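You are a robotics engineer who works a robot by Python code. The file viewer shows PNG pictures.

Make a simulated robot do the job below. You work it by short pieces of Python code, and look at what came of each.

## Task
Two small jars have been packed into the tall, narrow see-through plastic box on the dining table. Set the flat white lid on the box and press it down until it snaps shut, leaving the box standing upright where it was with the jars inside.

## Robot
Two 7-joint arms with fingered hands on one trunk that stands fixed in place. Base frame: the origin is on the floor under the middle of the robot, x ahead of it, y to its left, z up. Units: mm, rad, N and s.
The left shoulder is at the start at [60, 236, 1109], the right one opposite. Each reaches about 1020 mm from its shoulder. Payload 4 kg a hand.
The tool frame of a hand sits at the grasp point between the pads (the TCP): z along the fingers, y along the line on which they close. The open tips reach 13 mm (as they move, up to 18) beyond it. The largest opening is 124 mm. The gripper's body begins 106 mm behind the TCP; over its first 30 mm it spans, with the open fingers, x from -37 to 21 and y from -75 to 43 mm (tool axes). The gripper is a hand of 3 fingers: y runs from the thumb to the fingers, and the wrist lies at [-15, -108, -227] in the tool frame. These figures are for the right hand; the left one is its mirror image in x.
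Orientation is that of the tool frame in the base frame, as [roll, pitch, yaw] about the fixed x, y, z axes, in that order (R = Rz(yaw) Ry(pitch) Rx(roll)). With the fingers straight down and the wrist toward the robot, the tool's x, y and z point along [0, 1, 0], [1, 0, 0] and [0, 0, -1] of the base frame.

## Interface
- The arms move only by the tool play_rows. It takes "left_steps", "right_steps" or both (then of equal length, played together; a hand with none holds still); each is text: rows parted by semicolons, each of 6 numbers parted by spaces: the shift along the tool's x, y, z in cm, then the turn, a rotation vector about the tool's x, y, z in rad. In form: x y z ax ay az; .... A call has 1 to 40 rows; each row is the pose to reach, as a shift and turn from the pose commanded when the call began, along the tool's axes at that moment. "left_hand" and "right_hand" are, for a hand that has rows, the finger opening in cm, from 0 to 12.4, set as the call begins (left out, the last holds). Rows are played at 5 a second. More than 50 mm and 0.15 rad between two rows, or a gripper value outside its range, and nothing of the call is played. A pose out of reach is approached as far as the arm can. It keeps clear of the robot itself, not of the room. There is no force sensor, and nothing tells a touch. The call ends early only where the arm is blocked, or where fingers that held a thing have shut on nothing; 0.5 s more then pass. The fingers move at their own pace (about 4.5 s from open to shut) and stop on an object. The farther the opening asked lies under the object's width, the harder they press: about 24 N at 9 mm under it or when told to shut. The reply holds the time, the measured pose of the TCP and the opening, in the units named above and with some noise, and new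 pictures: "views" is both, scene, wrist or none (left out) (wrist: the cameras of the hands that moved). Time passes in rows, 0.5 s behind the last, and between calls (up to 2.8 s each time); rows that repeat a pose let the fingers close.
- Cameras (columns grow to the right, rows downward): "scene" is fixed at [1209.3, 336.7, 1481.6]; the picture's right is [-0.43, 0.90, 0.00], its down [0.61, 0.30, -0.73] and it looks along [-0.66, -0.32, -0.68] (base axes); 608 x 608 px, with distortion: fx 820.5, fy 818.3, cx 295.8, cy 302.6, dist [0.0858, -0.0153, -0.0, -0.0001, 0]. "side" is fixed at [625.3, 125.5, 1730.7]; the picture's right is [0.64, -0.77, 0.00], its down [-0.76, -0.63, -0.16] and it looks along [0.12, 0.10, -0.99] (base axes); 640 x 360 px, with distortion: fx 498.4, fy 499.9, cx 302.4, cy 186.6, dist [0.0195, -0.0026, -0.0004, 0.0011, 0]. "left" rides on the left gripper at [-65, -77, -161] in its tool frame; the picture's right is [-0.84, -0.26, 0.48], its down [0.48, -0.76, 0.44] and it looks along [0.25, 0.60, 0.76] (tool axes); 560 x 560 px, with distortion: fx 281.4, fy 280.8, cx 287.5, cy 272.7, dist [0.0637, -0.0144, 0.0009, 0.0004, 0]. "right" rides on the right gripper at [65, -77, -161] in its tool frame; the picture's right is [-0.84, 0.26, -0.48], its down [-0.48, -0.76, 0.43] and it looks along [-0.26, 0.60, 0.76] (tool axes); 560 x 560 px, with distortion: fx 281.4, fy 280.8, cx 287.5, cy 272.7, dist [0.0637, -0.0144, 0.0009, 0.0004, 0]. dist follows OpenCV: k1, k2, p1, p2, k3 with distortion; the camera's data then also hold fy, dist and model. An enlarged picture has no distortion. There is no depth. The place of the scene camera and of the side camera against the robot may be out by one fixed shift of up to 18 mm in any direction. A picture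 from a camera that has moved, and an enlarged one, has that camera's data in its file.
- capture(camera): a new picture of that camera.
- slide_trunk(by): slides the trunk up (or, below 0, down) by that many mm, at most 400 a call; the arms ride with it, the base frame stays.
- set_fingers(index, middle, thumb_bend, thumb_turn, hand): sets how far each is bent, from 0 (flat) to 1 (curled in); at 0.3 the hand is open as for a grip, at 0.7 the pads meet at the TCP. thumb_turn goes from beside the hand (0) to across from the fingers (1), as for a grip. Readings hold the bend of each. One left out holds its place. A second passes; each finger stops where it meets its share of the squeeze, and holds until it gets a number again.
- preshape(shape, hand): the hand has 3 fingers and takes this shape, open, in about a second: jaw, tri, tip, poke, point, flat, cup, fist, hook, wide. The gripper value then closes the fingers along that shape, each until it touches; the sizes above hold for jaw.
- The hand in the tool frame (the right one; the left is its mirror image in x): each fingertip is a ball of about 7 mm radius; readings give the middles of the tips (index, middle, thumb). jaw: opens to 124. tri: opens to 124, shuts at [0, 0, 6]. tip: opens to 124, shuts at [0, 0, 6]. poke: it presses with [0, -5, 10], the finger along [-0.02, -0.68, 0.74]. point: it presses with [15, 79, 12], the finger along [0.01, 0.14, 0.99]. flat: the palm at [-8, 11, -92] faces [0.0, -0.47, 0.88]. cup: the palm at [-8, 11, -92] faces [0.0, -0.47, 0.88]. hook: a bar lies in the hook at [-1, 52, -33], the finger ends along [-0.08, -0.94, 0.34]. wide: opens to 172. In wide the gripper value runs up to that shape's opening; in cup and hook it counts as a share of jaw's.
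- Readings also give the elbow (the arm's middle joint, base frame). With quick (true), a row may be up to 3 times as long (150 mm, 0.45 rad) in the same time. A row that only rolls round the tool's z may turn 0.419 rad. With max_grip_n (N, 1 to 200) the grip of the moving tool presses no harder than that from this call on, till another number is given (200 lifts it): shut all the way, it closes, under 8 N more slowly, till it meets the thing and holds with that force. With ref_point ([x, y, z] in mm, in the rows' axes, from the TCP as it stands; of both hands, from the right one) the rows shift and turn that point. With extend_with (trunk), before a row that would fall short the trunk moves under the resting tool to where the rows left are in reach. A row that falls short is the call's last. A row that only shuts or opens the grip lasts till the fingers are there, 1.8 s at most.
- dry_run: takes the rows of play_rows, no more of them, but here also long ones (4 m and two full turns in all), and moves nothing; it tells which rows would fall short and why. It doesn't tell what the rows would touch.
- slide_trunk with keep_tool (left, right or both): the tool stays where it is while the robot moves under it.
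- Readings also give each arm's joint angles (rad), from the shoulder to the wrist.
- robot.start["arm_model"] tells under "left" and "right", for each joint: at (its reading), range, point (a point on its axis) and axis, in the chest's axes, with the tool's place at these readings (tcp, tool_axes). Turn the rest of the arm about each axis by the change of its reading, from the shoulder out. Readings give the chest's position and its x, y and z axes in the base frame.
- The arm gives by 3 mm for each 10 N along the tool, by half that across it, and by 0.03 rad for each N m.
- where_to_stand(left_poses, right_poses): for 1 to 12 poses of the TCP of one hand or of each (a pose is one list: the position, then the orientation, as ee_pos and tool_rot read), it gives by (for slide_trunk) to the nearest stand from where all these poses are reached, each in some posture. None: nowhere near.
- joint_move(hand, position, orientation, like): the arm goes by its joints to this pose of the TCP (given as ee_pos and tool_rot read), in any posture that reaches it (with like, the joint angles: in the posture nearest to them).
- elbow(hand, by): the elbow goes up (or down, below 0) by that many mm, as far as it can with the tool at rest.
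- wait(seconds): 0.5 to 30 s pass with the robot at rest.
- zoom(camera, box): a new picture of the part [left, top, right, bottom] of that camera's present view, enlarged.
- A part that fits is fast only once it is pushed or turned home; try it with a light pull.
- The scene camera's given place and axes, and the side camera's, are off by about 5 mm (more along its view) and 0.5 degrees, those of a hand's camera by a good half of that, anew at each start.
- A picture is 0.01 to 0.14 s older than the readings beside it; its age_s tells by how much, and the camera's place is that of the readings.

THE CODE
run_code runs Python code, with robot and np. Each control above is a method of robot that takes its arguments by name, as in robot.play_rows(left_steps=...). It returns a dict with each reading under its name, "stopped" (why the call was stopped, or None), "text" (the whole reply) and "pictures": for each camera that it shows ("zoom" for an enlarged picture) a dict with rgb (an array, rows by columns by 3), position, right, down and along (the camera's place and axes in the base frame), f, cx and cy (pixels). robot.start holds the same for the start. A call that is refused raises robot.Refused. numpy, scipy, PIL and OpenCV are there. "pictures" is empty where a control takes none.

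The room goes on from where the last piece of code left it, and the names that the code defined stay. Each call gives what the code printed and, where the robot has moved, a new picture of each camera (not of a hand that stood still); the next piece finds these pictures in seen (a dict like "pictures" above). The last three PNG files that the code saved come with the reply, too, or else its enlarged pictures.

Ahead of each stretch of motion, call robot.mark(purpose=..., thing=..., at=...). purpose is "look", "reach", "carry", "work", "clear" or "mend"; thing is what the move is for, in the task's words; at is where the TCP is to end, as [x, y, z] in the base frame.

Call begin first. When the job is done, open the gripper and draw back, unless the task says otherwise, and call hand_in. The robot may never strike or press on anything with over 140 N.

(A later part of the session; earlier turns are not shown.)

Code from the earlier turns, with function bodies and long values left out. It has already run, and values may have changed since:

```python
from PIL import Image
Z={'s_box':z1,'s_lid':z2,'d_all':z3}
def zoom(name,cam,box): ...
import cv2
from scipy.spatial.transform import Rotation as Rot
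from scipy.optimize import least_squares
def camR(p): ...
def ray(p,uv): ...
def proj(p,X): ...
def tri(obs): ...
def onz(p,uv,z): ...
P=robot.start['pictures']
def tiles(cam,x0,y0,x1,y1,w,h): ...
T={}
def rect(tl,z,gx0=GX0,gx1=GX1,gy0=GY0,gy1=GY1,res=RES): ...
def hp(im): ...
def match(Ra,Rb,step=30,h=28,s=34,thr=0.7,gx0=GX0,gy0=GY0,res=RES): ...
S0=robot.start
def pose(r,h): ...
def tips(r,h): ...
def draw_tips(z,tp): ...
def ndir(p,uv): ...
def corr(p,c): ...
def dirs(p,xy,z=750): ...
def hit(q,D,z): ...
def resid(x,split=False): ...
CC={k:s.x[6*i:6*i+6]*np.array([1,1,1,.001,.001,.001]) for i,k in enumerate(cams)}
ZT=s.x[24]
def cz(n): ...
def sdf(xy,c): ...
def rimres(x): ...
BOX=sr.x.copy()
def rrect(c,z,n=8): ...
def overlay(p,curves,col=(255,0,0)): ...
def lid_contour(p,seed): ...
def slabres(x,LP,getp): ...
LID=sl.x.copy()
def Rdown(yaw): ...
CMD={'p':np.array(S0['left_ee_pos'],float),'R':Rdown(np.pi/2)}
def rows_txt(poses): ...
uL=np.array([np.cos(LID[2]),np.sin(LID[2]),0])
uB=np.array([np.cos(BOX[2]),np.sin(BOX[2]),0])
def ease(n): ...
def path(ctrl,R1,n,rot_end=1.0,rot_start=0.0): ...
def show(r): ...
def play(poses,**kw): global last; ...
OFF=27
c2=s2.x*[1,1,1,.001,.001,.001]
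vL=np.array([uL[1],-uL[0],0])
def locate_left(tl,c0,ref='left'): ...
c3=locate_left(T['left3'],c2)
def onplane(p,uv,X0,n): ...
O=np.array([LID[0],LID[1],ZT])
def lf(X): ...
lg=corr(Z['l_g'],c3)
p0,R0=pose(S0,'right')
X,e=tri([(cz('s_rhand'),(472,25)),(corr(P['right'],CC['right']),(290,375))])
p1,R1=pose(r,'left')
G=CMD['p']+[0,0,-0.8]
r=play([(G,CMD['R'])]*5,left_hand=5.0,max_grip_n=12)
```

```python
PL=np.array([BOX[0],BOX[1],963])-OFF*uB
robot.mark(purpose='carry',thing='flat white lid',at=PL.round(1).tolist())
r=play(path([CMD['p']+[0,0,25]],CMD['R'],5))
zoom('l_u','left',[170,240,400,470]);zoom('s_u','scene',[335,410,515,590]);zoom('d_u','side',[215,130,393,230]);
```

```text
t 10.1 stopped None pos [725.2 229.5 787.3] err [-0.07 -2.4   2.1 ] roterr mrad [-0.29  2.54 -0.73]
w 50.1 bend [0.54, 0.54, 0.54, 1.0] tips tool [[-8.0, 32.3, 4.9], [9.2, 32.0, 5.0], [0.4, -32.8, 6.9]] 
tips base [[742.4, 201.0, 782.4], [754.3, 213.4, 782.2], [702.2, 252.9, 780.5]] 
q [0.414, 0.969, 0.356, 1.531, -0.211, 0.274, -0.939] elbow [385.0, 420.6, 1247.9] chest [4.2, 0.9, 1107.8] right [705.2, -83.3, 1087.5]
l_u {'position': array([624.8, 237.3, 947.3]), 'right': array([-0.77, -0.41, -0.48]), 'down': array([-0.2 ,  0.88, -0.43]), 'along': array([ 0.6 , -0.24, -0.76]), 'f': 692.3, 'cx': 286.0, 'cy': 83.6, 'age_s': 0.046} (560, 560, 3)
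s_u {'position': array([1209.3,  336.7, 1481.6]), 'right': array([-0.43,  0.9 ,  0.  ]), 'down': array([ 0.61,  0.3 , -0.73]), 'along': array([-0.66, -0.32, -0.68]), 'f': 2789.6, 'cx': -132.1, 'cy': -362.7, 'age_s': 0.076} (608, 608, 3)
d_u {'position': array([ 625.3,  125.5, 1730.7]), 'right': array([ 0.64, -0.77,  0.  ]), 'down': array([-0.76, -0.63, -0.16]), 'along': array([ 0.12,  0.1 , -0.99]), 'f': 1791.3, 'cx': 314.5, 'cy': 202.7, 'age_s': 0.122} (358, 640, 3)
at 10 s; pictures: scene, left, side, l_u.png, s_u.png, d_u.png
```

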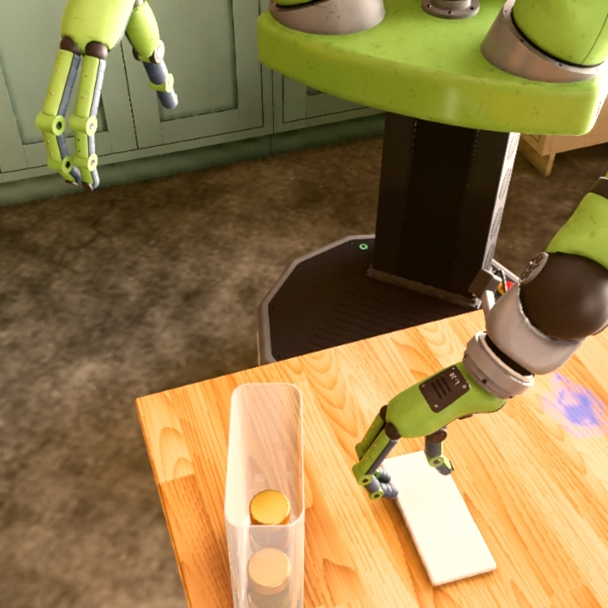

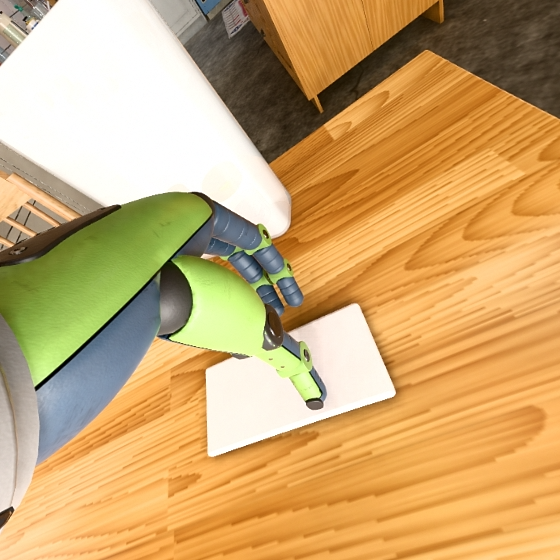

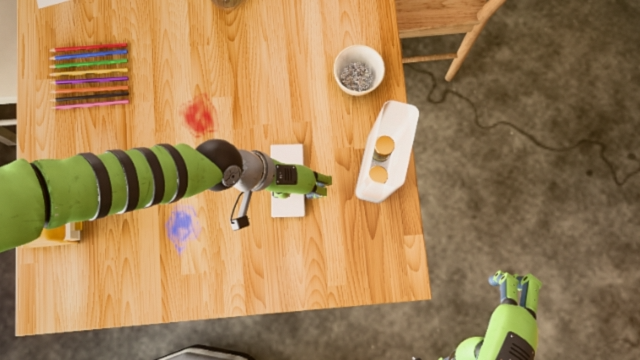

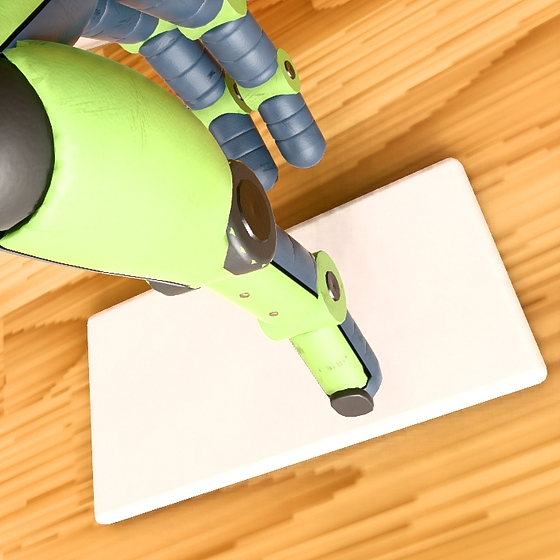

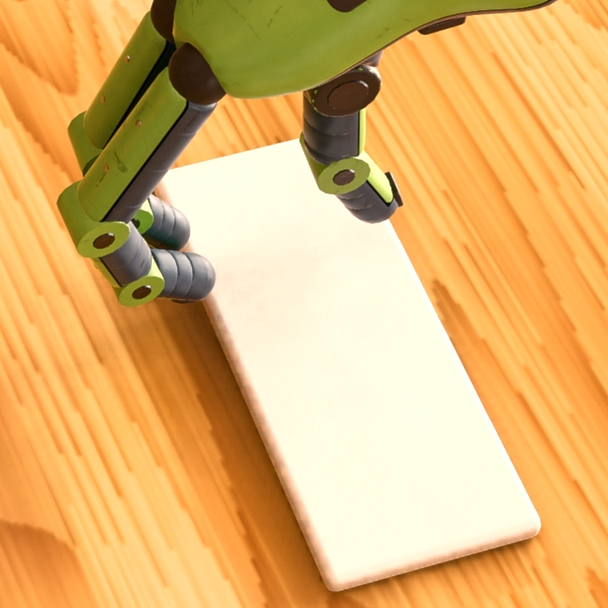

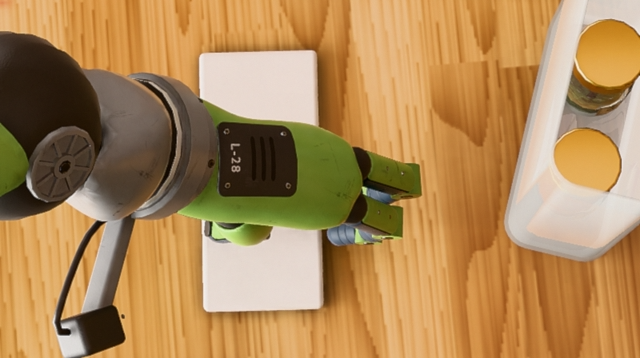

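```python
T['left4']=tiles('left',200,120,560,560,230,230)
c4=locate_left(T['left4'],(c2+c3)/2)
def edge_pts(p,x,n=14,half=7,chan=None):
    # sub-pixel silhouette points of the slab x=(cx,cy,th,zc) found across its predicted outline
    cs=np.vstack([rrect([x[0],x[1],x[2],72.4,32.4,2],x[3]+2.6),rrect([x[0],x[1],x[2],72.4,32.4,2],x[3]-2.6)])
    hull=cv2.convexHull(proj(p,cs).astype(np.float32))[:,0]
    return hull
LP={'s_u':[(190,165),(280,144),(230,370),(280,478),(322,570),(370,581),(440,563),(510,545),(420,275),(470,378),(525,491)],
'd_u':[(220,52),(300,50),(318,80),(323,270),(199,80),(203,280),(225,312),(300,310)],
'l_u':[(330,211),(420,169),(480,205),(530,325),(480,406),(300,464),(150,512),(89,370),(93,480)]}
gp=lambda n: corr(Z[n],c4) if n[0]=='l' else cz(n)
sl=least_squares(lambda x:slabres(np.r_[x,3],LP,gp),[738,257,.83,73,33,753,4],diff_step=1e-5)
print(sl.x,np.degrees(sl.x[2]),sl.fun.std());LID2=sl.x.copy()
LPg={'s_g2':[(290,184),(350,173),(260,479),(310,581),(480,389),(560,531)],'l_g2':[(250,110),(310,77),(360,122),(430,261),(400,341),(320,377),(150,452),(40,500)]}
lg2=dict(Z['l_g2']);lg2['position']=Z['l_g']['position']+[0,-0.1,0.5]
lg2=corr(lg2,c3)
sg=least_squares(lambda x:slabres(np.r_[x[:3],73.15,33.15,x[3],3.8,3],LPg,lambda n: lg2 if n[0]=='l' else cz(n)),[744,251,.785,753],diff_step=1e-5)
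print('in grip',lf(np.array([sg.x[0],sg.x[1],sg.x[3]])),np.degrees(sg.x[2]),sg.fun.std())
for a,b in [((200,121),(168,338)),((148,150),(196,397))]:
    X,e=tri([(lg2,a),(cz('s_g2'),b)]);print(lf(X),e)
p1,R1=pose(r,'left')
print('IP now',R1.T@(onplane(cz('l_u'),(333,286),p1-11*R1[:,0],R1[:,0])-p1))
print('box gap at tool y=105',sdf((p1+105*R1[:,1]+np.outer([-28,0,24],R1[:,0]))[:,:2],BOX[:6]))
a=Image.fromarray(Z['s_g2']['rgb']).crop((90,280,290,480)).resize((700,700),Image.BICUBIC);b=Image.fromarray(Z['s_g2']['rgb']).crop((330,170,530,370)).resize((700,700),Image.BICUBIC)
Image.fromarray(np.hstack([np.array(a),np.array(b)])).save('a.png')
```

```text
n 113 corr [ 0.04  0.76 -2.97 -5.1   1.67  3.44] res 0.07141252989077884
[738.49 258.66   0.74  78.91  37.69 753.41   0.  ] 42.227923843351974 0.0
in grip [0.74 1.27 2.08] 46.34668591525792 1.0521309675562276
[-35.67  38.78   8.13] [0.9, 0.9]
[-18.2   38.98   7.24] [0.5, 0.5]
IP now [-11.   -20.97 -16.82]
box gap at tool y=105 [22.74 17.57 25.19]
at 10 s; pictures: a.png
```

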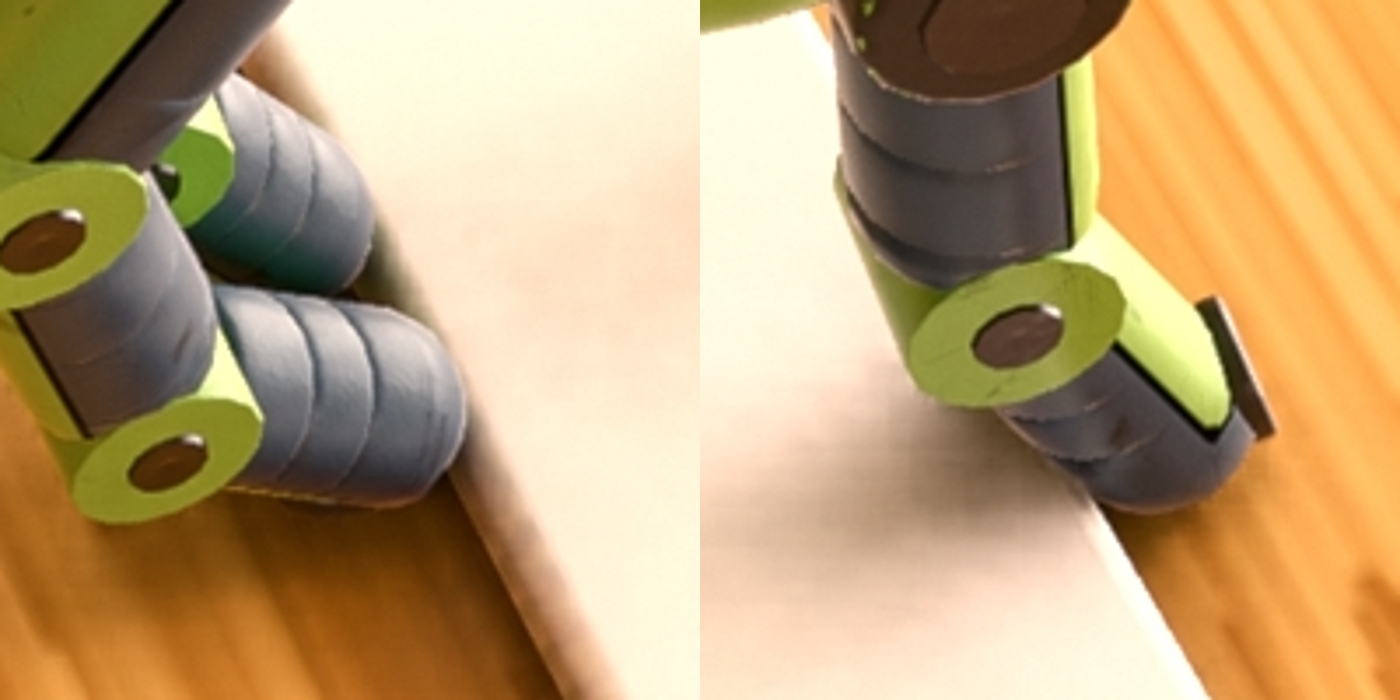

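```python
from scipy.ndimage import map_coordinates,gaussian_filter1d
def lidR(x): return Rot.from_euler('z',x[3]).as_matrix()@Rot.from_rotvec([x[4],x[5],0]).as_matrix()
def side_frames(x,dims):
    a,b,hh,r=dims;R=lidR(x);out=[]
    for n,t,h,l in [(R[:,0],R[:,1],a,b),(-R[:,0],R[:,1],a,b),(R[:,1],R[:,0],b,a),(-R[:,1],R[:,0],b,a)]: out.append((n,t,h,l,R[:,2]))
    return out
def sil_dist(x,dims,k,o,D):
    n,t,h,l,w=side_frames(x,dims)[k];hh,r=dims[2:]
    N=np.cross(D,t);N/=np.linalg.norm(N,axis=1)[:,None];N*=np.sign(N@n)[:,None]
    return N@(o-x[:3])-((h-r)*(N@n)+(hh-r)*np.abs(N@w)+r)
def find_edges(p,x,dims,rng=3.0):
    im=p['rgb'].astype(float);F=im[...,2]/(im[...,0]+8);Bl=im[...,2];out=[];o=np.array(p['position']);hh,r=dims[2:]
    for k,(n,t,h,l,w) in enumerate(side_frames(x,dims)):
        pts=[]
        for s in np.arange(-l+6,l-6,1.5):
            X=x[:3]+n*h+t*s;d=(X-o)/np.linalg.norm(X-o);N=np.cross(d,t);N/=np.linalg.norm(N);N*=np.sign(N@n)
            X=x[:3]+n*(h-r)+t*s+w*(hh-r)*np.sign(N@w)+r*N
            e=np.linspace(-rng,rng,121);uv=proj(p,X+np.outer(e,N))
            if uv.min()<1 or uv[:,0].max()>im.shape[1]-2 or uv[:,1].max()>im.shape[0]-2: continue
            f=map_coordinates(F,uv.T[::-1],order=1);bl=map_coordinates(Bl,uv.T[::-1],order=1)
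            col=im[int(uv[-1,1]),int(uv[-1,0])]
            if f[0]<0.5 or f[-1]>0.62 or col[0]<col[1]*1.08 or bl[0]<120: continue
            g=-gaussian_filter1d(f,2,order=1);i=int(np.argmax(g))
            if 4<i<116 and f[max(i-10,0)]-f[min(i+10,120)]>0.12: pts.append(uv[i])
        if len(pts)>=4: out.append((k,o,np.array([ray(p,u)[1] for u in pts]),np.array(pts)))
    return out
DIM=np.array([73.15,33.15,4.0,3.0])
def fit_lid(views,x0,free=(0,1,2,3),dims=DIM,its=2,rng=3.0,verbose=True):
    x=np.array(x0,float);free=list(free)
    for it in range(its):
        E=[find_edges(p,x,dims,rng if it==0 else 2.5) for p in views]
        def f(y):
            xx=x.copy();xx[free]=y;return np.concatenate([sil_dist(xx,dims,k,o,D) for e in E for k,o,D,_ in e])
        s=least_squares(f,x[free],loss='soft_l1',f_scale=0.2);x[free]=s.x
    if verbose: print('lid',x[:3],np.degrees(x[3:]),[[(k,len(D),round(float(np.median(sil_dist(x,dims,k,o,D))),2)) for k,o,D,_ in e] for e in E])
    return x,E
V0=[cz('s_lid'),cz('d_all'),cz('l_lid'),corr(Z['l_pre'],c2),corr(Z['l_g'],c3)]
xl0,E0=fit_lid(V0,[LID[0],LID[1],753,LID[2],0,0])
xl1,E1=fit_lid([cz('s_u'),cz('d_u'),corr(Z['l_u'],c4)],[738.5,257,753,0.725,0,0],rng=5,its=3)
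def f(y):
    d=y[8:];return np.concatenate([sil_dist(np.r_[y[:4],0,0],d,k,o,D) for e in E0 for k,o,D,_ in e]+[sil_dist(np.r_[y[4:8],0,0],d,k,o,D) for e in E1 for k,o,D,_ in e])
s=least_squares(f,np.r_[xl0[:4],xl1[:4],DIM],loss='soft_l1',f_scale=0.2);print(s.x,np.median(np.abs(s.fun)))
xg,Eg=fit_lid([cz('s_g2'),lg2],xl0);print(lf(xg[:3]))
```

```text
lid [744.45 251.18 752.87] [45.15  0.    0.  ] [[(0, 37, 0.08), (1, 37, -0.04), (2, 90, 0.0), (3, 90, -0.08)], [(0, 37, 0.12), (1, 37, 0.08), (2, 90, 0.35), (3, 90, 0.25)], [(0, 37, -0.12), (1, 37, 0.04), (2, 90, -0.0), (3, 90, -0.0)], [(0, 37, -0.12), (1, 37, 0.04), (2, 75, -0.12), (3, 44, -0.0)], [(1, 37, -0.13), (2, 64, -0.04), (3, 37, 0.0)]]
lid [738.58 257.94 752.92] [41.76  0.    0.  ] [[(0, 37, 0.08), (1, 27, -0.08), (2, 69, 0.0), (3, 48, -0.09)], [(0, 37, -0.13), (1, 37, 0.21), (2, 38, 0.17), (3, 51, 0.21)], [(0, 37, 0.08), (1, 37, -0.08), (2, 90, -0.02), (3, 52, -0.0)]]
[744.47 251.22 752.92   0.79 738.61 257.95 752.96   0.73  73.34  33.38
   5.59   5.84] 0.07502596160058772
lid [745.69 250.64 752.25] [45.69  0.    0.  ] [[(1, 8, 0.33), (2, 58, -0.1), (3, 26, -0.04)], [(1, 37, -0.04), (2, 65, 0.09), (3, 19, 0.28)]]
[0.69 1.25 3.31]
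at 10 s; pictures: none, as the robot has not moved
```

```python
X,e=tri([(cz('s_rhand'),(243,398)),(cz('r_f'),(224,140))]);print('DIP disc open (right tool)',R0.T@(X-p0),e)
th=xl1[3];uL=np.array([np.cos(th),np.sin(th),0]);vL=np.array([uL[1],-uL[0],0]);O=np.array([xl1[0],xl1[1],ZT])
OFF=15
pre=O-OFF*uL-46*vL;pre[2]=CMD['p'][2]
robot.mark(purpose='mend',thing='flat white lid',at=[round(pre[0],1),round(pre[1],1),760])
r=play(path([pre],Rdown(th),5))
r=robot.set_fingers(index=0.23,middle=0.23,thumb_bend=0.76,hand='left');last=r;show(r)
zoom('l_h','left',[170,160,420,410]);zoom('s_h','scene',[335,380,515,560]);
```

```text
DIP disc open (right tool) [ 16.86  70.98 -16.98] [0.3, 0.3]
t 11.5 stopped None pos [697.7 280.9 786.2] err [ 0.95 -1.37  1.  ] roterr mrad [ 1.77 -1.1   0.15]
w 49.9 bend [0.54, 0.54, 0.54, 1.0] tips tool [[-8.0, 32.3, 4.9], [9.2, 32.0, 5.0], [0.4, -32.8, 6.9]] 
tips base [[713.3, 251.5, 781.3], [725.9, 263.2, 781.2], [676.2, 305.6, 779.3]] 
q [0.574, 0.937, 0.452, 1.578, -0.237, 0.335, -1.066] elbow [354.6, 467.9, 1245.8] chest [4.1, 1.2, 1107.8] right [705.2, -83.1, 1087.4]
t 12.9 stopped None pos [697.8 280.8 786.3] err [ 1.05 -1.47  1.1 ] roterr mrad [ 1.77 -1.1   0.15]
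w 48.1 bend [0.3, 0.3, 0.76, 1.0] tips tool [[-7.1, 69.5, 1.9], [8.3, 68.3, 6.8], [-5.5, 6.7, 7.3]] 
tips base [[738.8, 224.2, 784.3], [749.5, 235.4, 779.5], [698.2, 272.2, 779.0]] 
q [0.574, 0.937, 0.452, 1.578, -0.237, 0.337, -1.066] elbow [354.6, 467.9, 1245.8] chest [4.1, 1.1, 1107.8] right [705.2, -83.1, 1087.4]
l_h {'position': array([598.8, 294.1, 947.8]), 'right': array([-0.8 , -0.36, -0.48]), 'down': array([-0.14,  0.89, -0.43]), 'along': array([ 0.59, -0.28, -0.76]), 'f': 636.6, 'cx': 263.7, 'cy': 253.3, 'age_s': 0.027} (560, 560, 3)
s_h {'position': array([1209.3,  336.7, 1481.6]), 'right': array([-0.43,  0.9 ,  0.  ]), 'down': array([ 0.61,  0.3 , -0.73]), 'along': array([-0.66, -0.32, -0.68]), 'f': 2788.3, 'cx': -132.2, 'cy': -262.0, 'age_s': 0.09} (608, 608, 3)
at 13 s; pictures: scene, left, side, l_h.png, s_h.png
```

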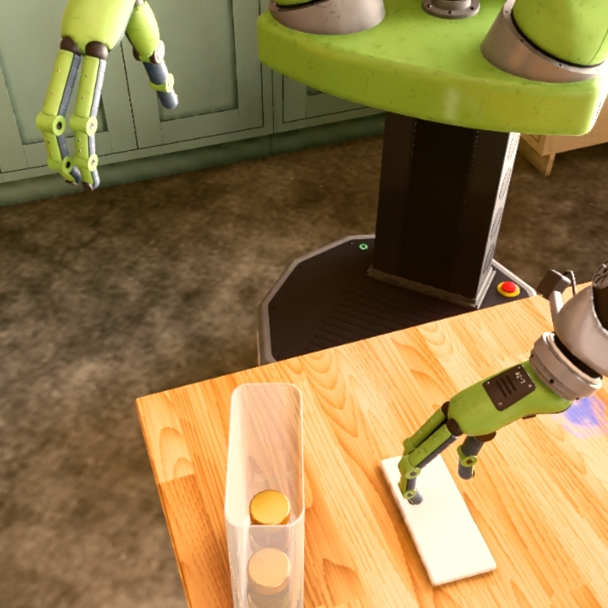

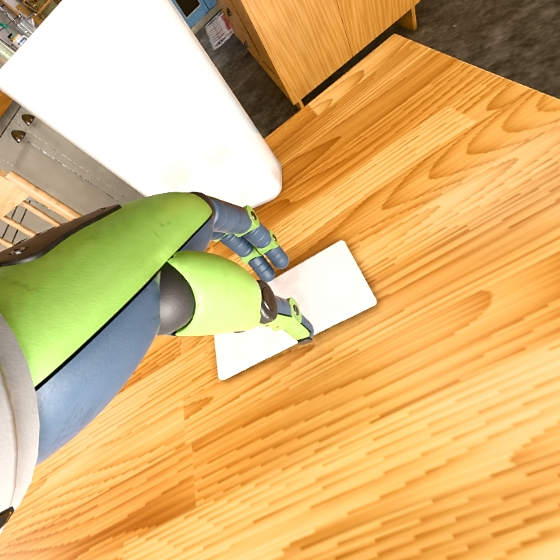

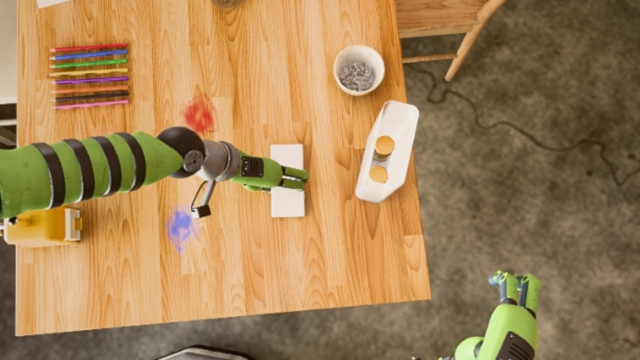

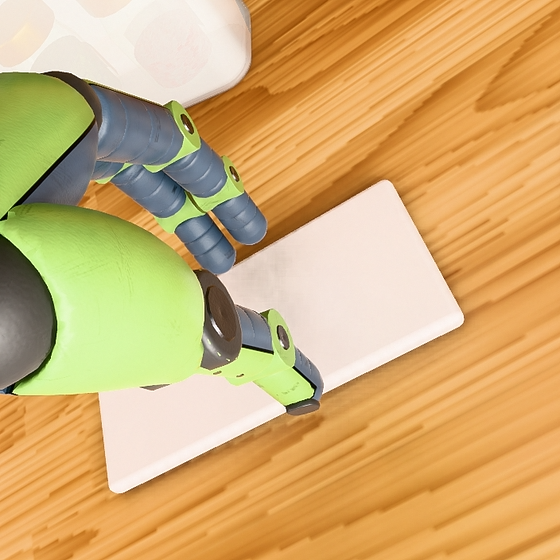

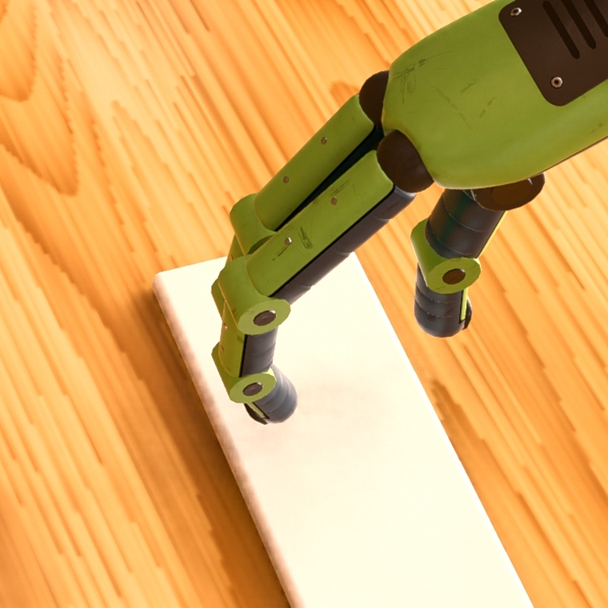

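```python
c=robot.capture(camera='left');print(c['text'],list(c.keys()))
print(robot.dry_run(left_steps='0 0 0 0 0 0')['text'])
zoom('l_h','left',[170,160,420,410]);zoom('s_h','scene',[335,380,515,560]);
```

```text
taken ['stopped', 'text', 'taken', 'pictures']
every row is in reach
left fingertips at the last pose, as now bent (base frame): [[738.0, 223.0, 783.0], [750.0, 236.0, 779.0], [698.0, 272.0, 779.0]]
l_h {'position': array([598.8, 294.1, 947.8]), 'right': array([-0.8 , -0.36, -0.48]), 'down': array([-0.14,  0.89, -0.43]), 'along': array([ 0.59, -0.28, -0.76]), 'f': 636.6, 'cx': 263.7, 'cy': 253.3, 'age_s': 0.027} (560, 560, 3)
s_h {'position': array([1209.3,  336.7, 1481.6]), 'right': array([-0.43,  0.9 ,  0.  ]), 'down': array([ 0.61,  0.3 , -0.73]), 'along': array([-0.66, -0.32, -0.68]), 'f': 2788.3, 'cx': -132.2, 'cy': -262.0, 'age_s': 0.09} (608, 608, 3)
at 13 s; pictures: scene, side, l_h.png, s_h.png
```

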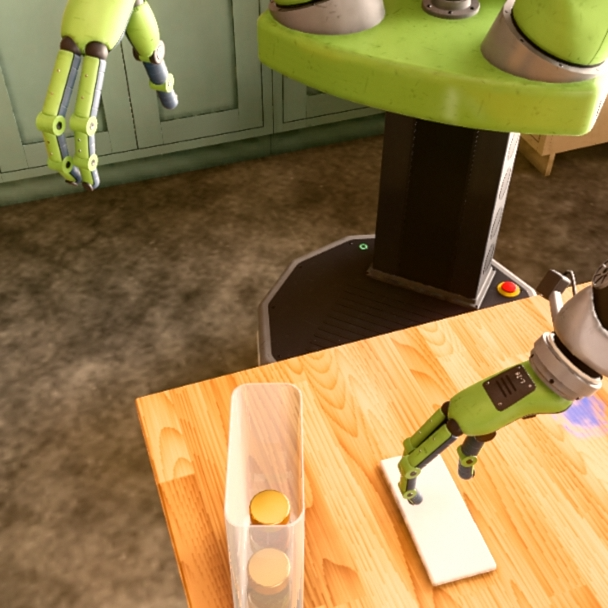

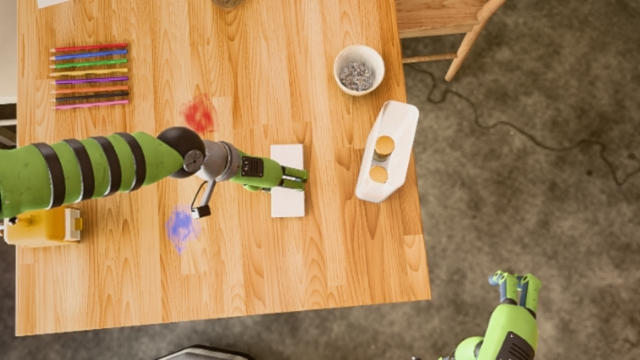

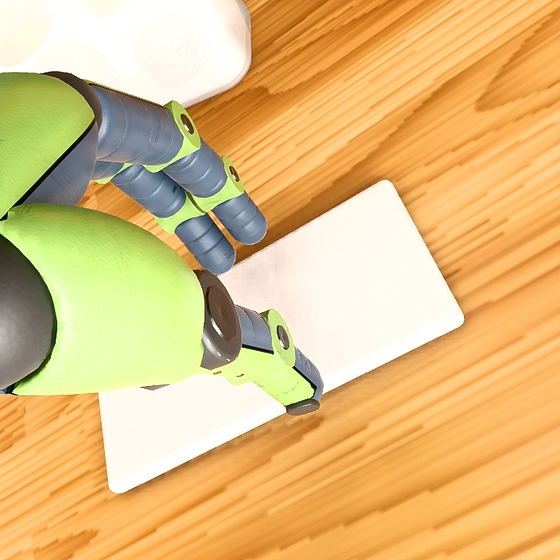

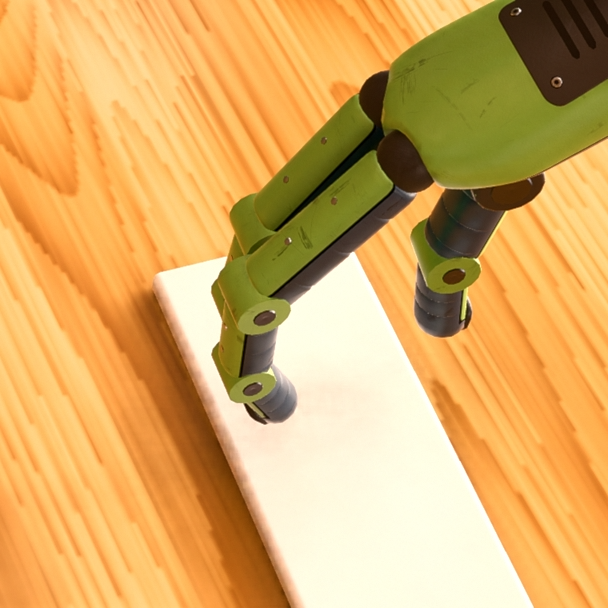

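```python
r=robot.wait(seconds=0.5);last=r;show(r)
zoom('l_h','left',[170,160,420,410]);zoom('s_h','scene',[335,380,515,560]);
```

```text
t 13.4 stopped None pos [697.8 280.9 786.3] err [ 1.05 -1.37  1.1 ] roterr mrad [ 1.77 -1.1   0.15]
w 57.4 bend [0.25, 0.24, 0.75, 1.0] tips tool [[-8.3, 78.6, 1.4], [9.0, 83.0, 5.7], [-5.0, 8.1, 6.5]] 
tips base [[744.0, 216.8, 784.8], [759.8, 225.0, 780.6], [699.5, 271.5, 779.8]] 
q [0.574, 0.937, 0.452, 1.578, -0.237, 0.337, -1.066] elbow [354.6, 467.9, 1245.8] chest [4.1, 1.1, 1107.8] right [705.2, -83.1, 1087.4]
l_h {'position': array([598.8, 294.1, 947.7]), 'right': array([-0.8 , -0.36, -0.48]), 'down': array([-0.14,  0.89, -0.43]), 'along': array([ 0.59, -0.28, -0.76]), 'f': 636.6, 'cx': 263.7, 'cy': 253.3, 'age_s': 0.039} (560, 560, 3)
s_h {'position': array([1209.3,  336.7, 1481.6]), 'right': array([-0.43,  0.9 ,  0.  ]), 'down': array([ 0.61,  0.3 , -0.73]), 'along': array([-0.66, -0.32, -0.68]), 'f': 2788.3, 'cx': -132.2, 'cy': -262.0, 'age_s': 0.069} (608, 608, 3)
at 13 s; pictures: scene, left, side, l_h.png, s_h.png
```

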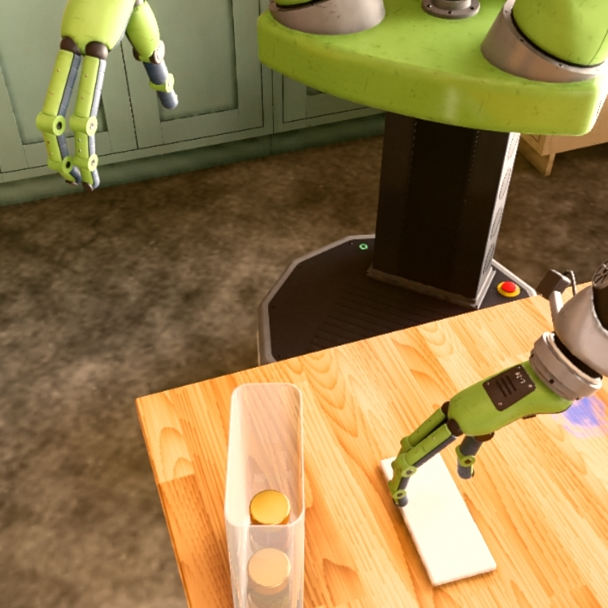

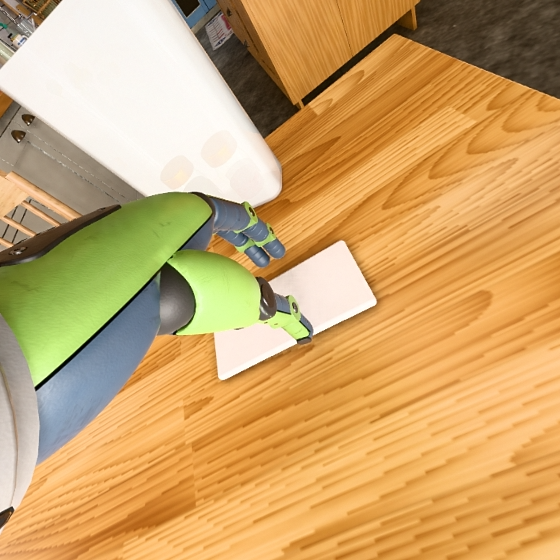

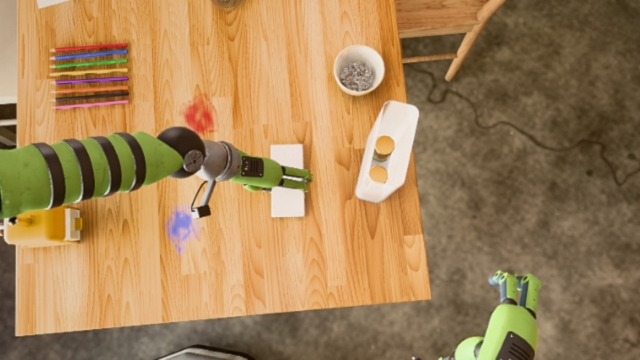

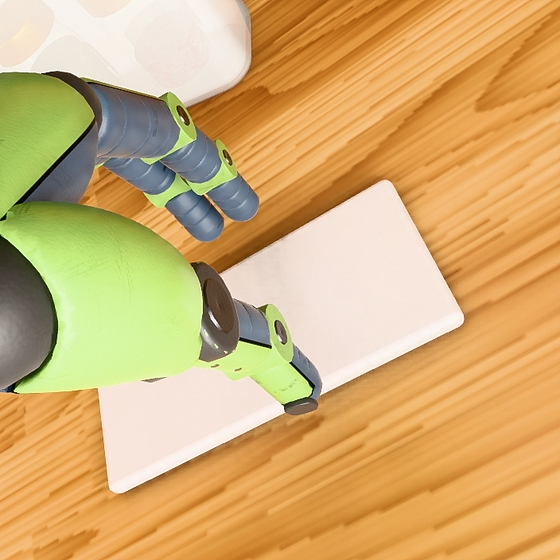

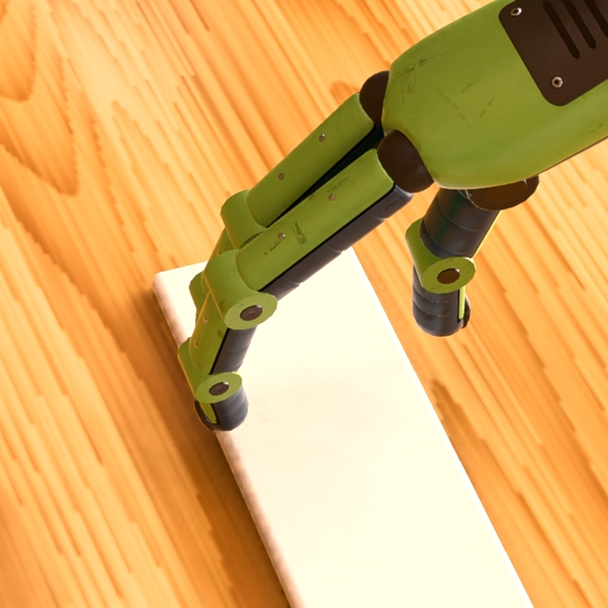

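```python
T['left5']=tiles('left',200,120,560,560,230,230)
c5=locate_left(T['left5'],c4)
p1,R1=pose(r,'left');lh=corr(Z['l_h'],c5)
offs=[]
for (a,b),X in zip([((205,221),(223,407)),((302,390),(439,311))],tips(r,'left')[1:]):
    Y,e=tri([(lh,a),(cz('s_h'),b)]);print('tip',R1.T@(Y-p1),e,Y-X)
pm=p1+[-0.9,0.9,-1.5]
for xx in (-12,-14,-16): print(xx,'IP',R1.T@(onplane(lh,(281,331),pm+xx*R1[:,0],R1[:,0])-pm),R1.T@(onplane(cz('s_h'),(450,275),pm+(xx+18)*R1[:,0],R1[:,0])-pm))
print('mid DIP',R1.T@(onplane(cz('s_h'),(219,388),pm+19*R1[:,0],R1[:,0])-pm),'PIP',R1.T@(onplane(cz('s_h'),(251,312),pm+22*R1[:,0],R1[:,0])-pm))
print('idx DIP',R1.T@(onplane(lh,(227,158),pm-17*R1[:,0],R1[:,0])-pm))
zoom('s_h2','scene',[385,425,485,525]);zoom('l_h2','left',[215,195,365,345]);
```

```text
n 147 corr [-0.01  1.5  -3.31 -4.81 -0.23  4.27] res 0.020389641022916294
tip [ 9.24 81.48  5.12] [0.6, 0.6] [-0.84  1.29  0.58]
tip [-5.91  3.91  9.23] [0.5, 0.5] [-3.47  2.52 -2.73]
-12 IP [-12.    14.66 -12.45] [  6.    13.22 -29.73]
-14 IP [-14.    11.15 -18.23] [  4.    11.81 -26.54]
-16 IP [-16.     7.65 -24.01] [  2.    10.4  -23.35]
mid DIP [ 19.    89.58 -22.3 ] PIP [ 22.    84.89 -61.31]
idx DIP [-17.    75.96 -24.34]
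s_h2 {'position': array([1209.3,  336.7, 1481.6]), 'right': array([-0.43,  0.9 ,  0.  ]), 'down': array([ 0.61,  0.3 , -0.73]), 'along': array([-0.66, -0.32, -0.68]), 'f': 5015.3, 'cx': -541.6, 'cy': -745.5, 'age_s': 0.069} (608, 608, 3)
l_h2 {'position': array([598.8, 294.1, 947.7]), 'right': array([-0.8 , -0.36, -0.48]), 'down': array([-0.14,  0.89, -0.43]), 'along': array([ 0.59, -0.28, -0.76]), 'f': 1052.9, 'cx': 270.8, 'cy': 290.2, 'age_s': 0.039} (560, 560, 3)
at 13 s; pictures: s_h2.png, l_h2.png
```

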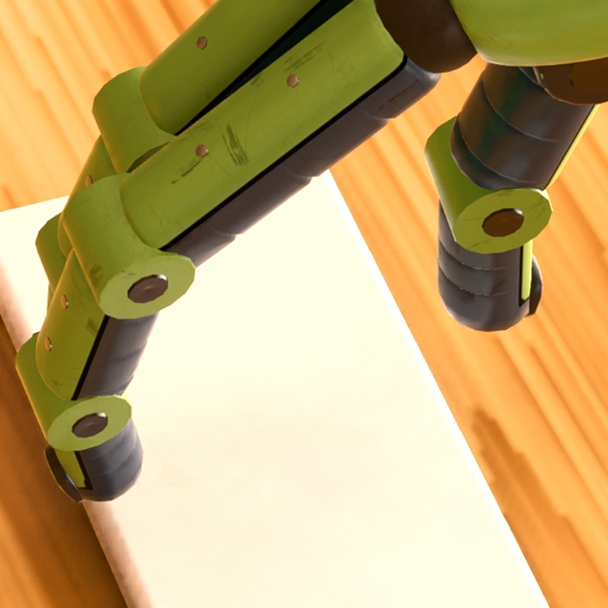

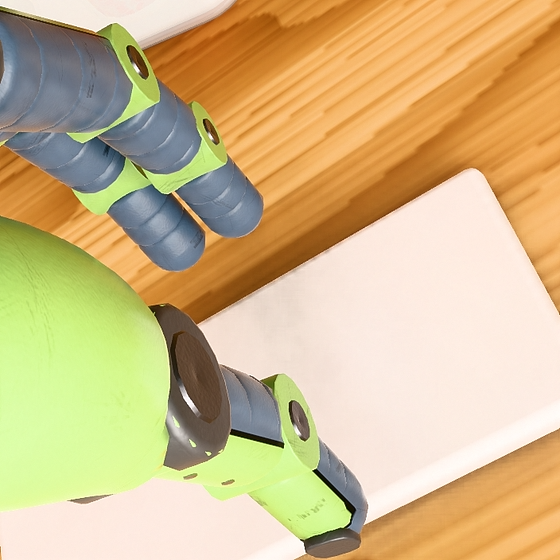

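```python
tipsA=np.array(r['left_fingertips'])
r=robot.set_fingers(index=0.15,middle=0.17,hand='left');last=r;show(r)
tipsB=np.array(r['left_fingertips'])
```

```text
t 14.9 stopped None pos [697.8 280.9 786.3] err [ 1.05 -1.37  1.1 ] roterr mrad [ 1.77 -1.1   0.15]
w 68.6 bend [0.15, 0.17, 0.89, 1.0] tips tool [[-10.0, 96.9, -7.6], [9.7, 98.3, 1.2], [-5.8, 15.0, 7.0]] 
tips base [[754.9, 202.0, 793.8], [770.5, 214.0, 785.1], [703.5, 265.9, 779.3]] 
q [0.574, 0.937, 0.452, 1.578, -0.237, 0.337, -1.066] elbow [354.6, 467.9, 1245.8] chest [4.1, 1.1, 1107.8] right [705.2, -83.1, 1087.4]
at 15 s; pictures: scene, left, side
```

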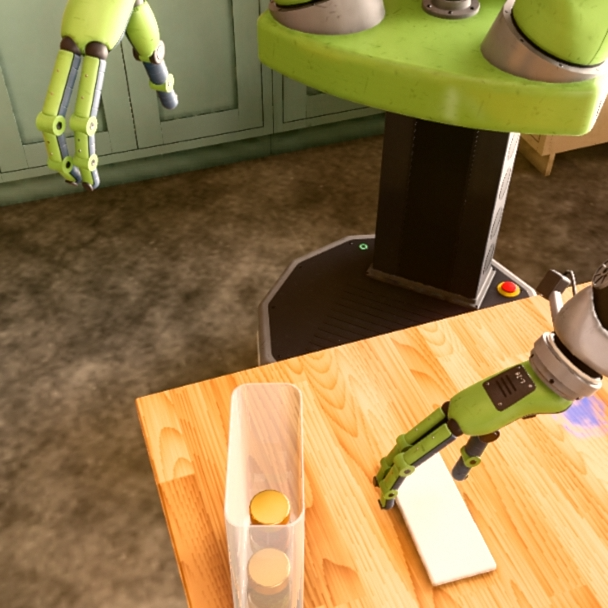

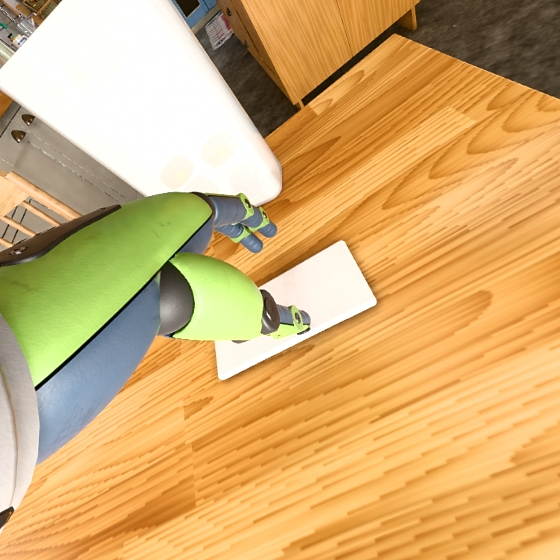

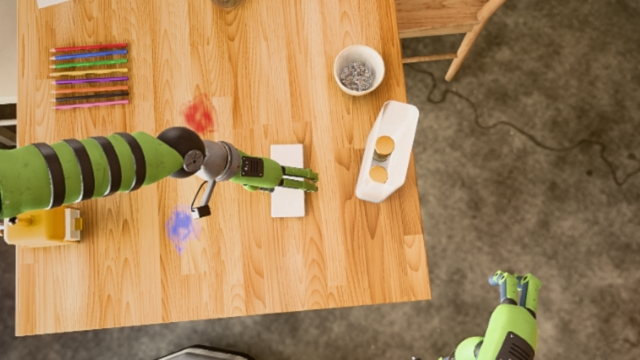

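```python
print(r['text'])
r=robot.wait(seconds=0.7);last=r;show(r)
zoom('s_h2','scene',[370,415,490,535]);zoom('l_h2','left',[205,185,365,345]);
```

```text
time: 14.9
left_ee_pos: [697.8, 280.9, 786.3]
left_tool_rot: [-3.141, -0.002, 0.729]
left_gripper_width: 68.6
left_shape: fingers
left_bend: [0.15, 0.17, 0.89, 1.0]
left_fingertips: [[-10.0, 96.9, -7.6], [9.7, 98.3, 1.2], [-5.8, 15.0, 7.0]]
left_joint angles: [0.574, 0.937, 0.452, 1.578, -0.237, 0.337, -1.066]
left_elbow: [354.6, 467.9, 1245.8]
right_ee_pos: [705.2, -83.1, 1087.4]
right_tool_rot: [-3.14, 0.0, 1.57]
right_gripper_width: 123.9
right_shape: jaw
right_bend: [0.3, 0.3, 0.3, 0.98]
right_fingertips: [[8.1, 68.9, 5.2], [-8.8, 69.0, 5.2], [-0.3, -68.9, 2.7]]
right_joint angles: [-0.555, 0.557, -0.276, 1.611, -0.689, 0.559, 0.754]
right_elbow: [271.0, -233.1, 1445.7]
trunk travel left (down, up): [-472.0, 118.0]
chest position: [4.1, 1.1, 1107.8]
chest axes: [[1.0, 0.0, -0.0025], [0.0, 1.0, -0.0008], [0.0025, 0.0008, 1.0]]
t 15.6 stopped None pos [697.8 280.9 786.3] err [ 1.05 -1.37  1.1 ] roterr mrad [ 1.77 -1.1   0.15]
w 65.1 bend [0.15, 0.17, 0.88, 1.0] tips tool [[-10.0, 96.9, -7.6], [9.7, 98.3, 1.2], [-6.8, 18.0, 5.4]] 
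tips base [[754.9, 202.0, 793.8], [770.5, 214.0, 785.1], [704.7, 263.0, 780.9]] 
q [0.574, 0.937, 0.452, 1.578, -0.237, 0.337, -1.066] elbow [354.6, 467.9, 1245.8] chest [4.1, 1.1, 1107.8] right [705.2, -83.1, 1087.4]
s_h2 {'position': array([1209.3,  336.7, 1481.6]), 'right': array([-0.43,  0.9 ,  0.  ]), 'down': array([ 0.61,  0.3 , -0.73]), 'along': array([-0.66, -0.32, -0.68]), 'f': 4180.6, 'cx': -375.3, 'cy': -570.7, 'age_s': 0.08} (608, 608, 3)
l_h2 {'position': array([598.8, 294.1, 947.7]), 'right': array([-0.8 , -0.36, -0.48]), 'down': array([-0.14,  0.89, -0.43]), 'along': array([ 0.59, -0.28, -0.76]), 'f': 987.5, 'cx': 288.6, 'cy': 306.9, 'age_s': 0.017} (560, 560, 3)
at 16 s; pictures: scene, left, side, s_h2.png, l_h2.png
```

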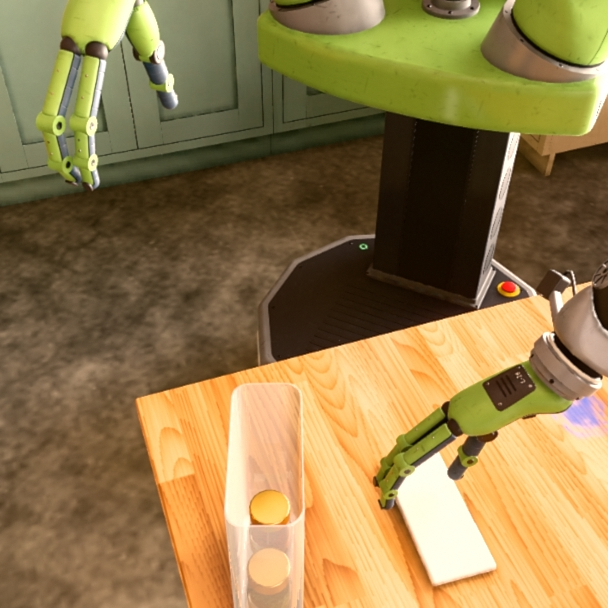

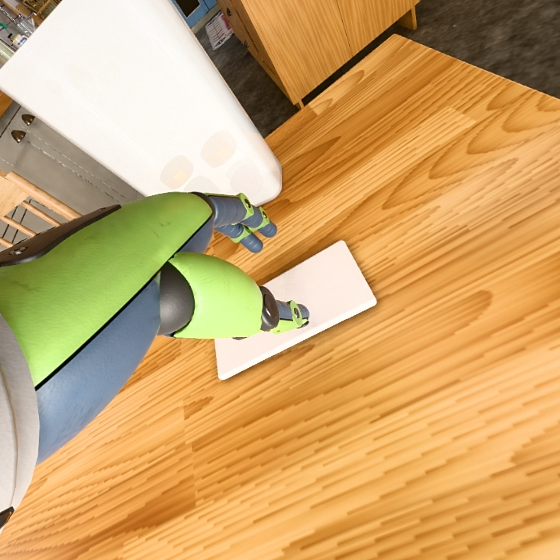

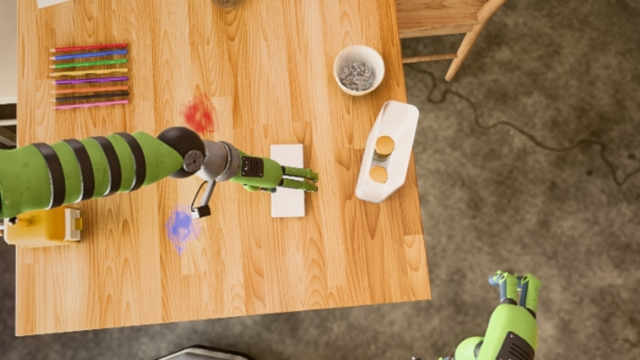

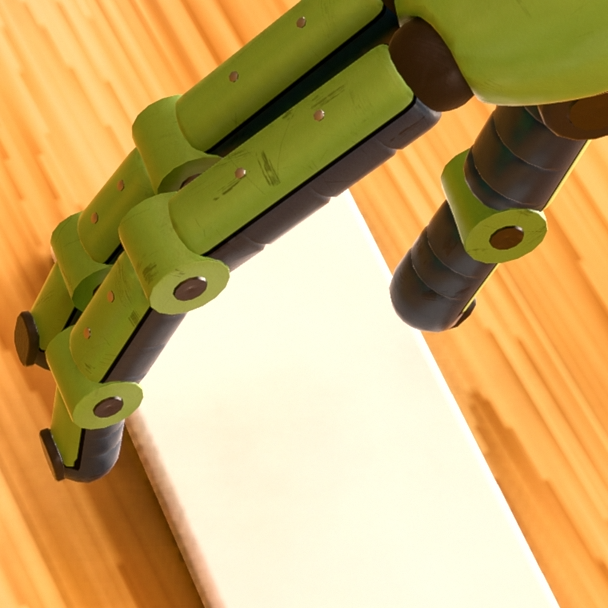

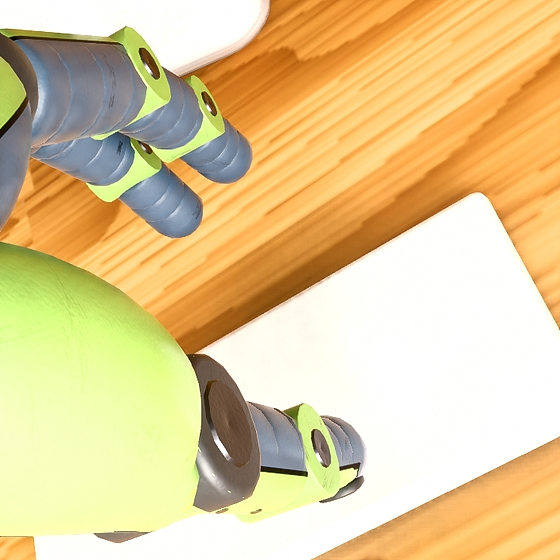

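```python
r=robot.set_fingers(index=0.21,middle=0.22,thumb_bend=0.705,hand='left');show(r)
for i in range(4):
    prev=np.array(r['left_fingertips'])
    r=robot.wait(seconds=0.6);print(r['time'],r['left_bend'],r['left_fingertips'])
    if np.abs(np.array(r['left_fingertips'])-prev).max()<0.2: break
last=r
zoom('s_h2','scene',[370,415,490,535]);zoom('l_h2','left',[205,200,375,370]);
```

```text
t 16.5 stopped None pos [697.8 280.9 786.3] err [ 1.05 -1.37  1.1 ] roterr mrad [ 1.77 -1.1   0.15]
w 57.4 bend [0.21, 0.22, 0.86, 1.0] tips tool [[-9.1, 85.8, -0.7], [10.4, 87.4, 3.7], [-5.9, 13.2, 5.8]] 
tips base [[748.2, 210.8, 786.9], [763.8, 222.6, 782.6], [702.2, 267.1, 780.5]] 
q [0.574, 0.937, 0.452, 1.578, -0.237, 0.337, -1.066] elbow [354.6, 467.9, 1245.8] chest [4.1, 1.1, 1107.8] right [705.2, -83.1, 1087.4]
17.1 [0.21, 0.22, 0.95, 1.0] [[-9.1, 85.8, -0.7], [10.4, 87.4, 3.7], [-6.1, 10.8, 6.4]]
17.7 [0.21, 0.22, 0.83, 1.0] [[-9.1, 85.8, -0.7], [10.4, 87.4, 3.7], [-6.1, 10.8, 6.4]]
s_h2 {'position': array([1209.3,  336.7, 1481.6]), 'right': array([-0.43,  0.9 ,  0.  ]), 'down': array([ 0.61,  0.3 , -0.73]), 'along': array([-0.66, -0.32, -0.68]), 'f': 4180.6, 'cx': -375.3, 'cy': -570.7, 'age_s': 0.107} (608, 608, 3)
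l_h2 {'position': array([598.8, 294.1, 947.7]), 'right': array([-0.8 , -0.36, -0.48]), 'down': array([-0.14,  0.89, -0.43]), 'along': array([ 0.59, -0.28, -0.76]), 'f': 930.5, 'cx': 271.9, 'cy': 240.1, 'age_s': 0.044} (560, 560, 3)
at 18 s; pictures: scene, left, side, s_h2.png, l_h2.png
```

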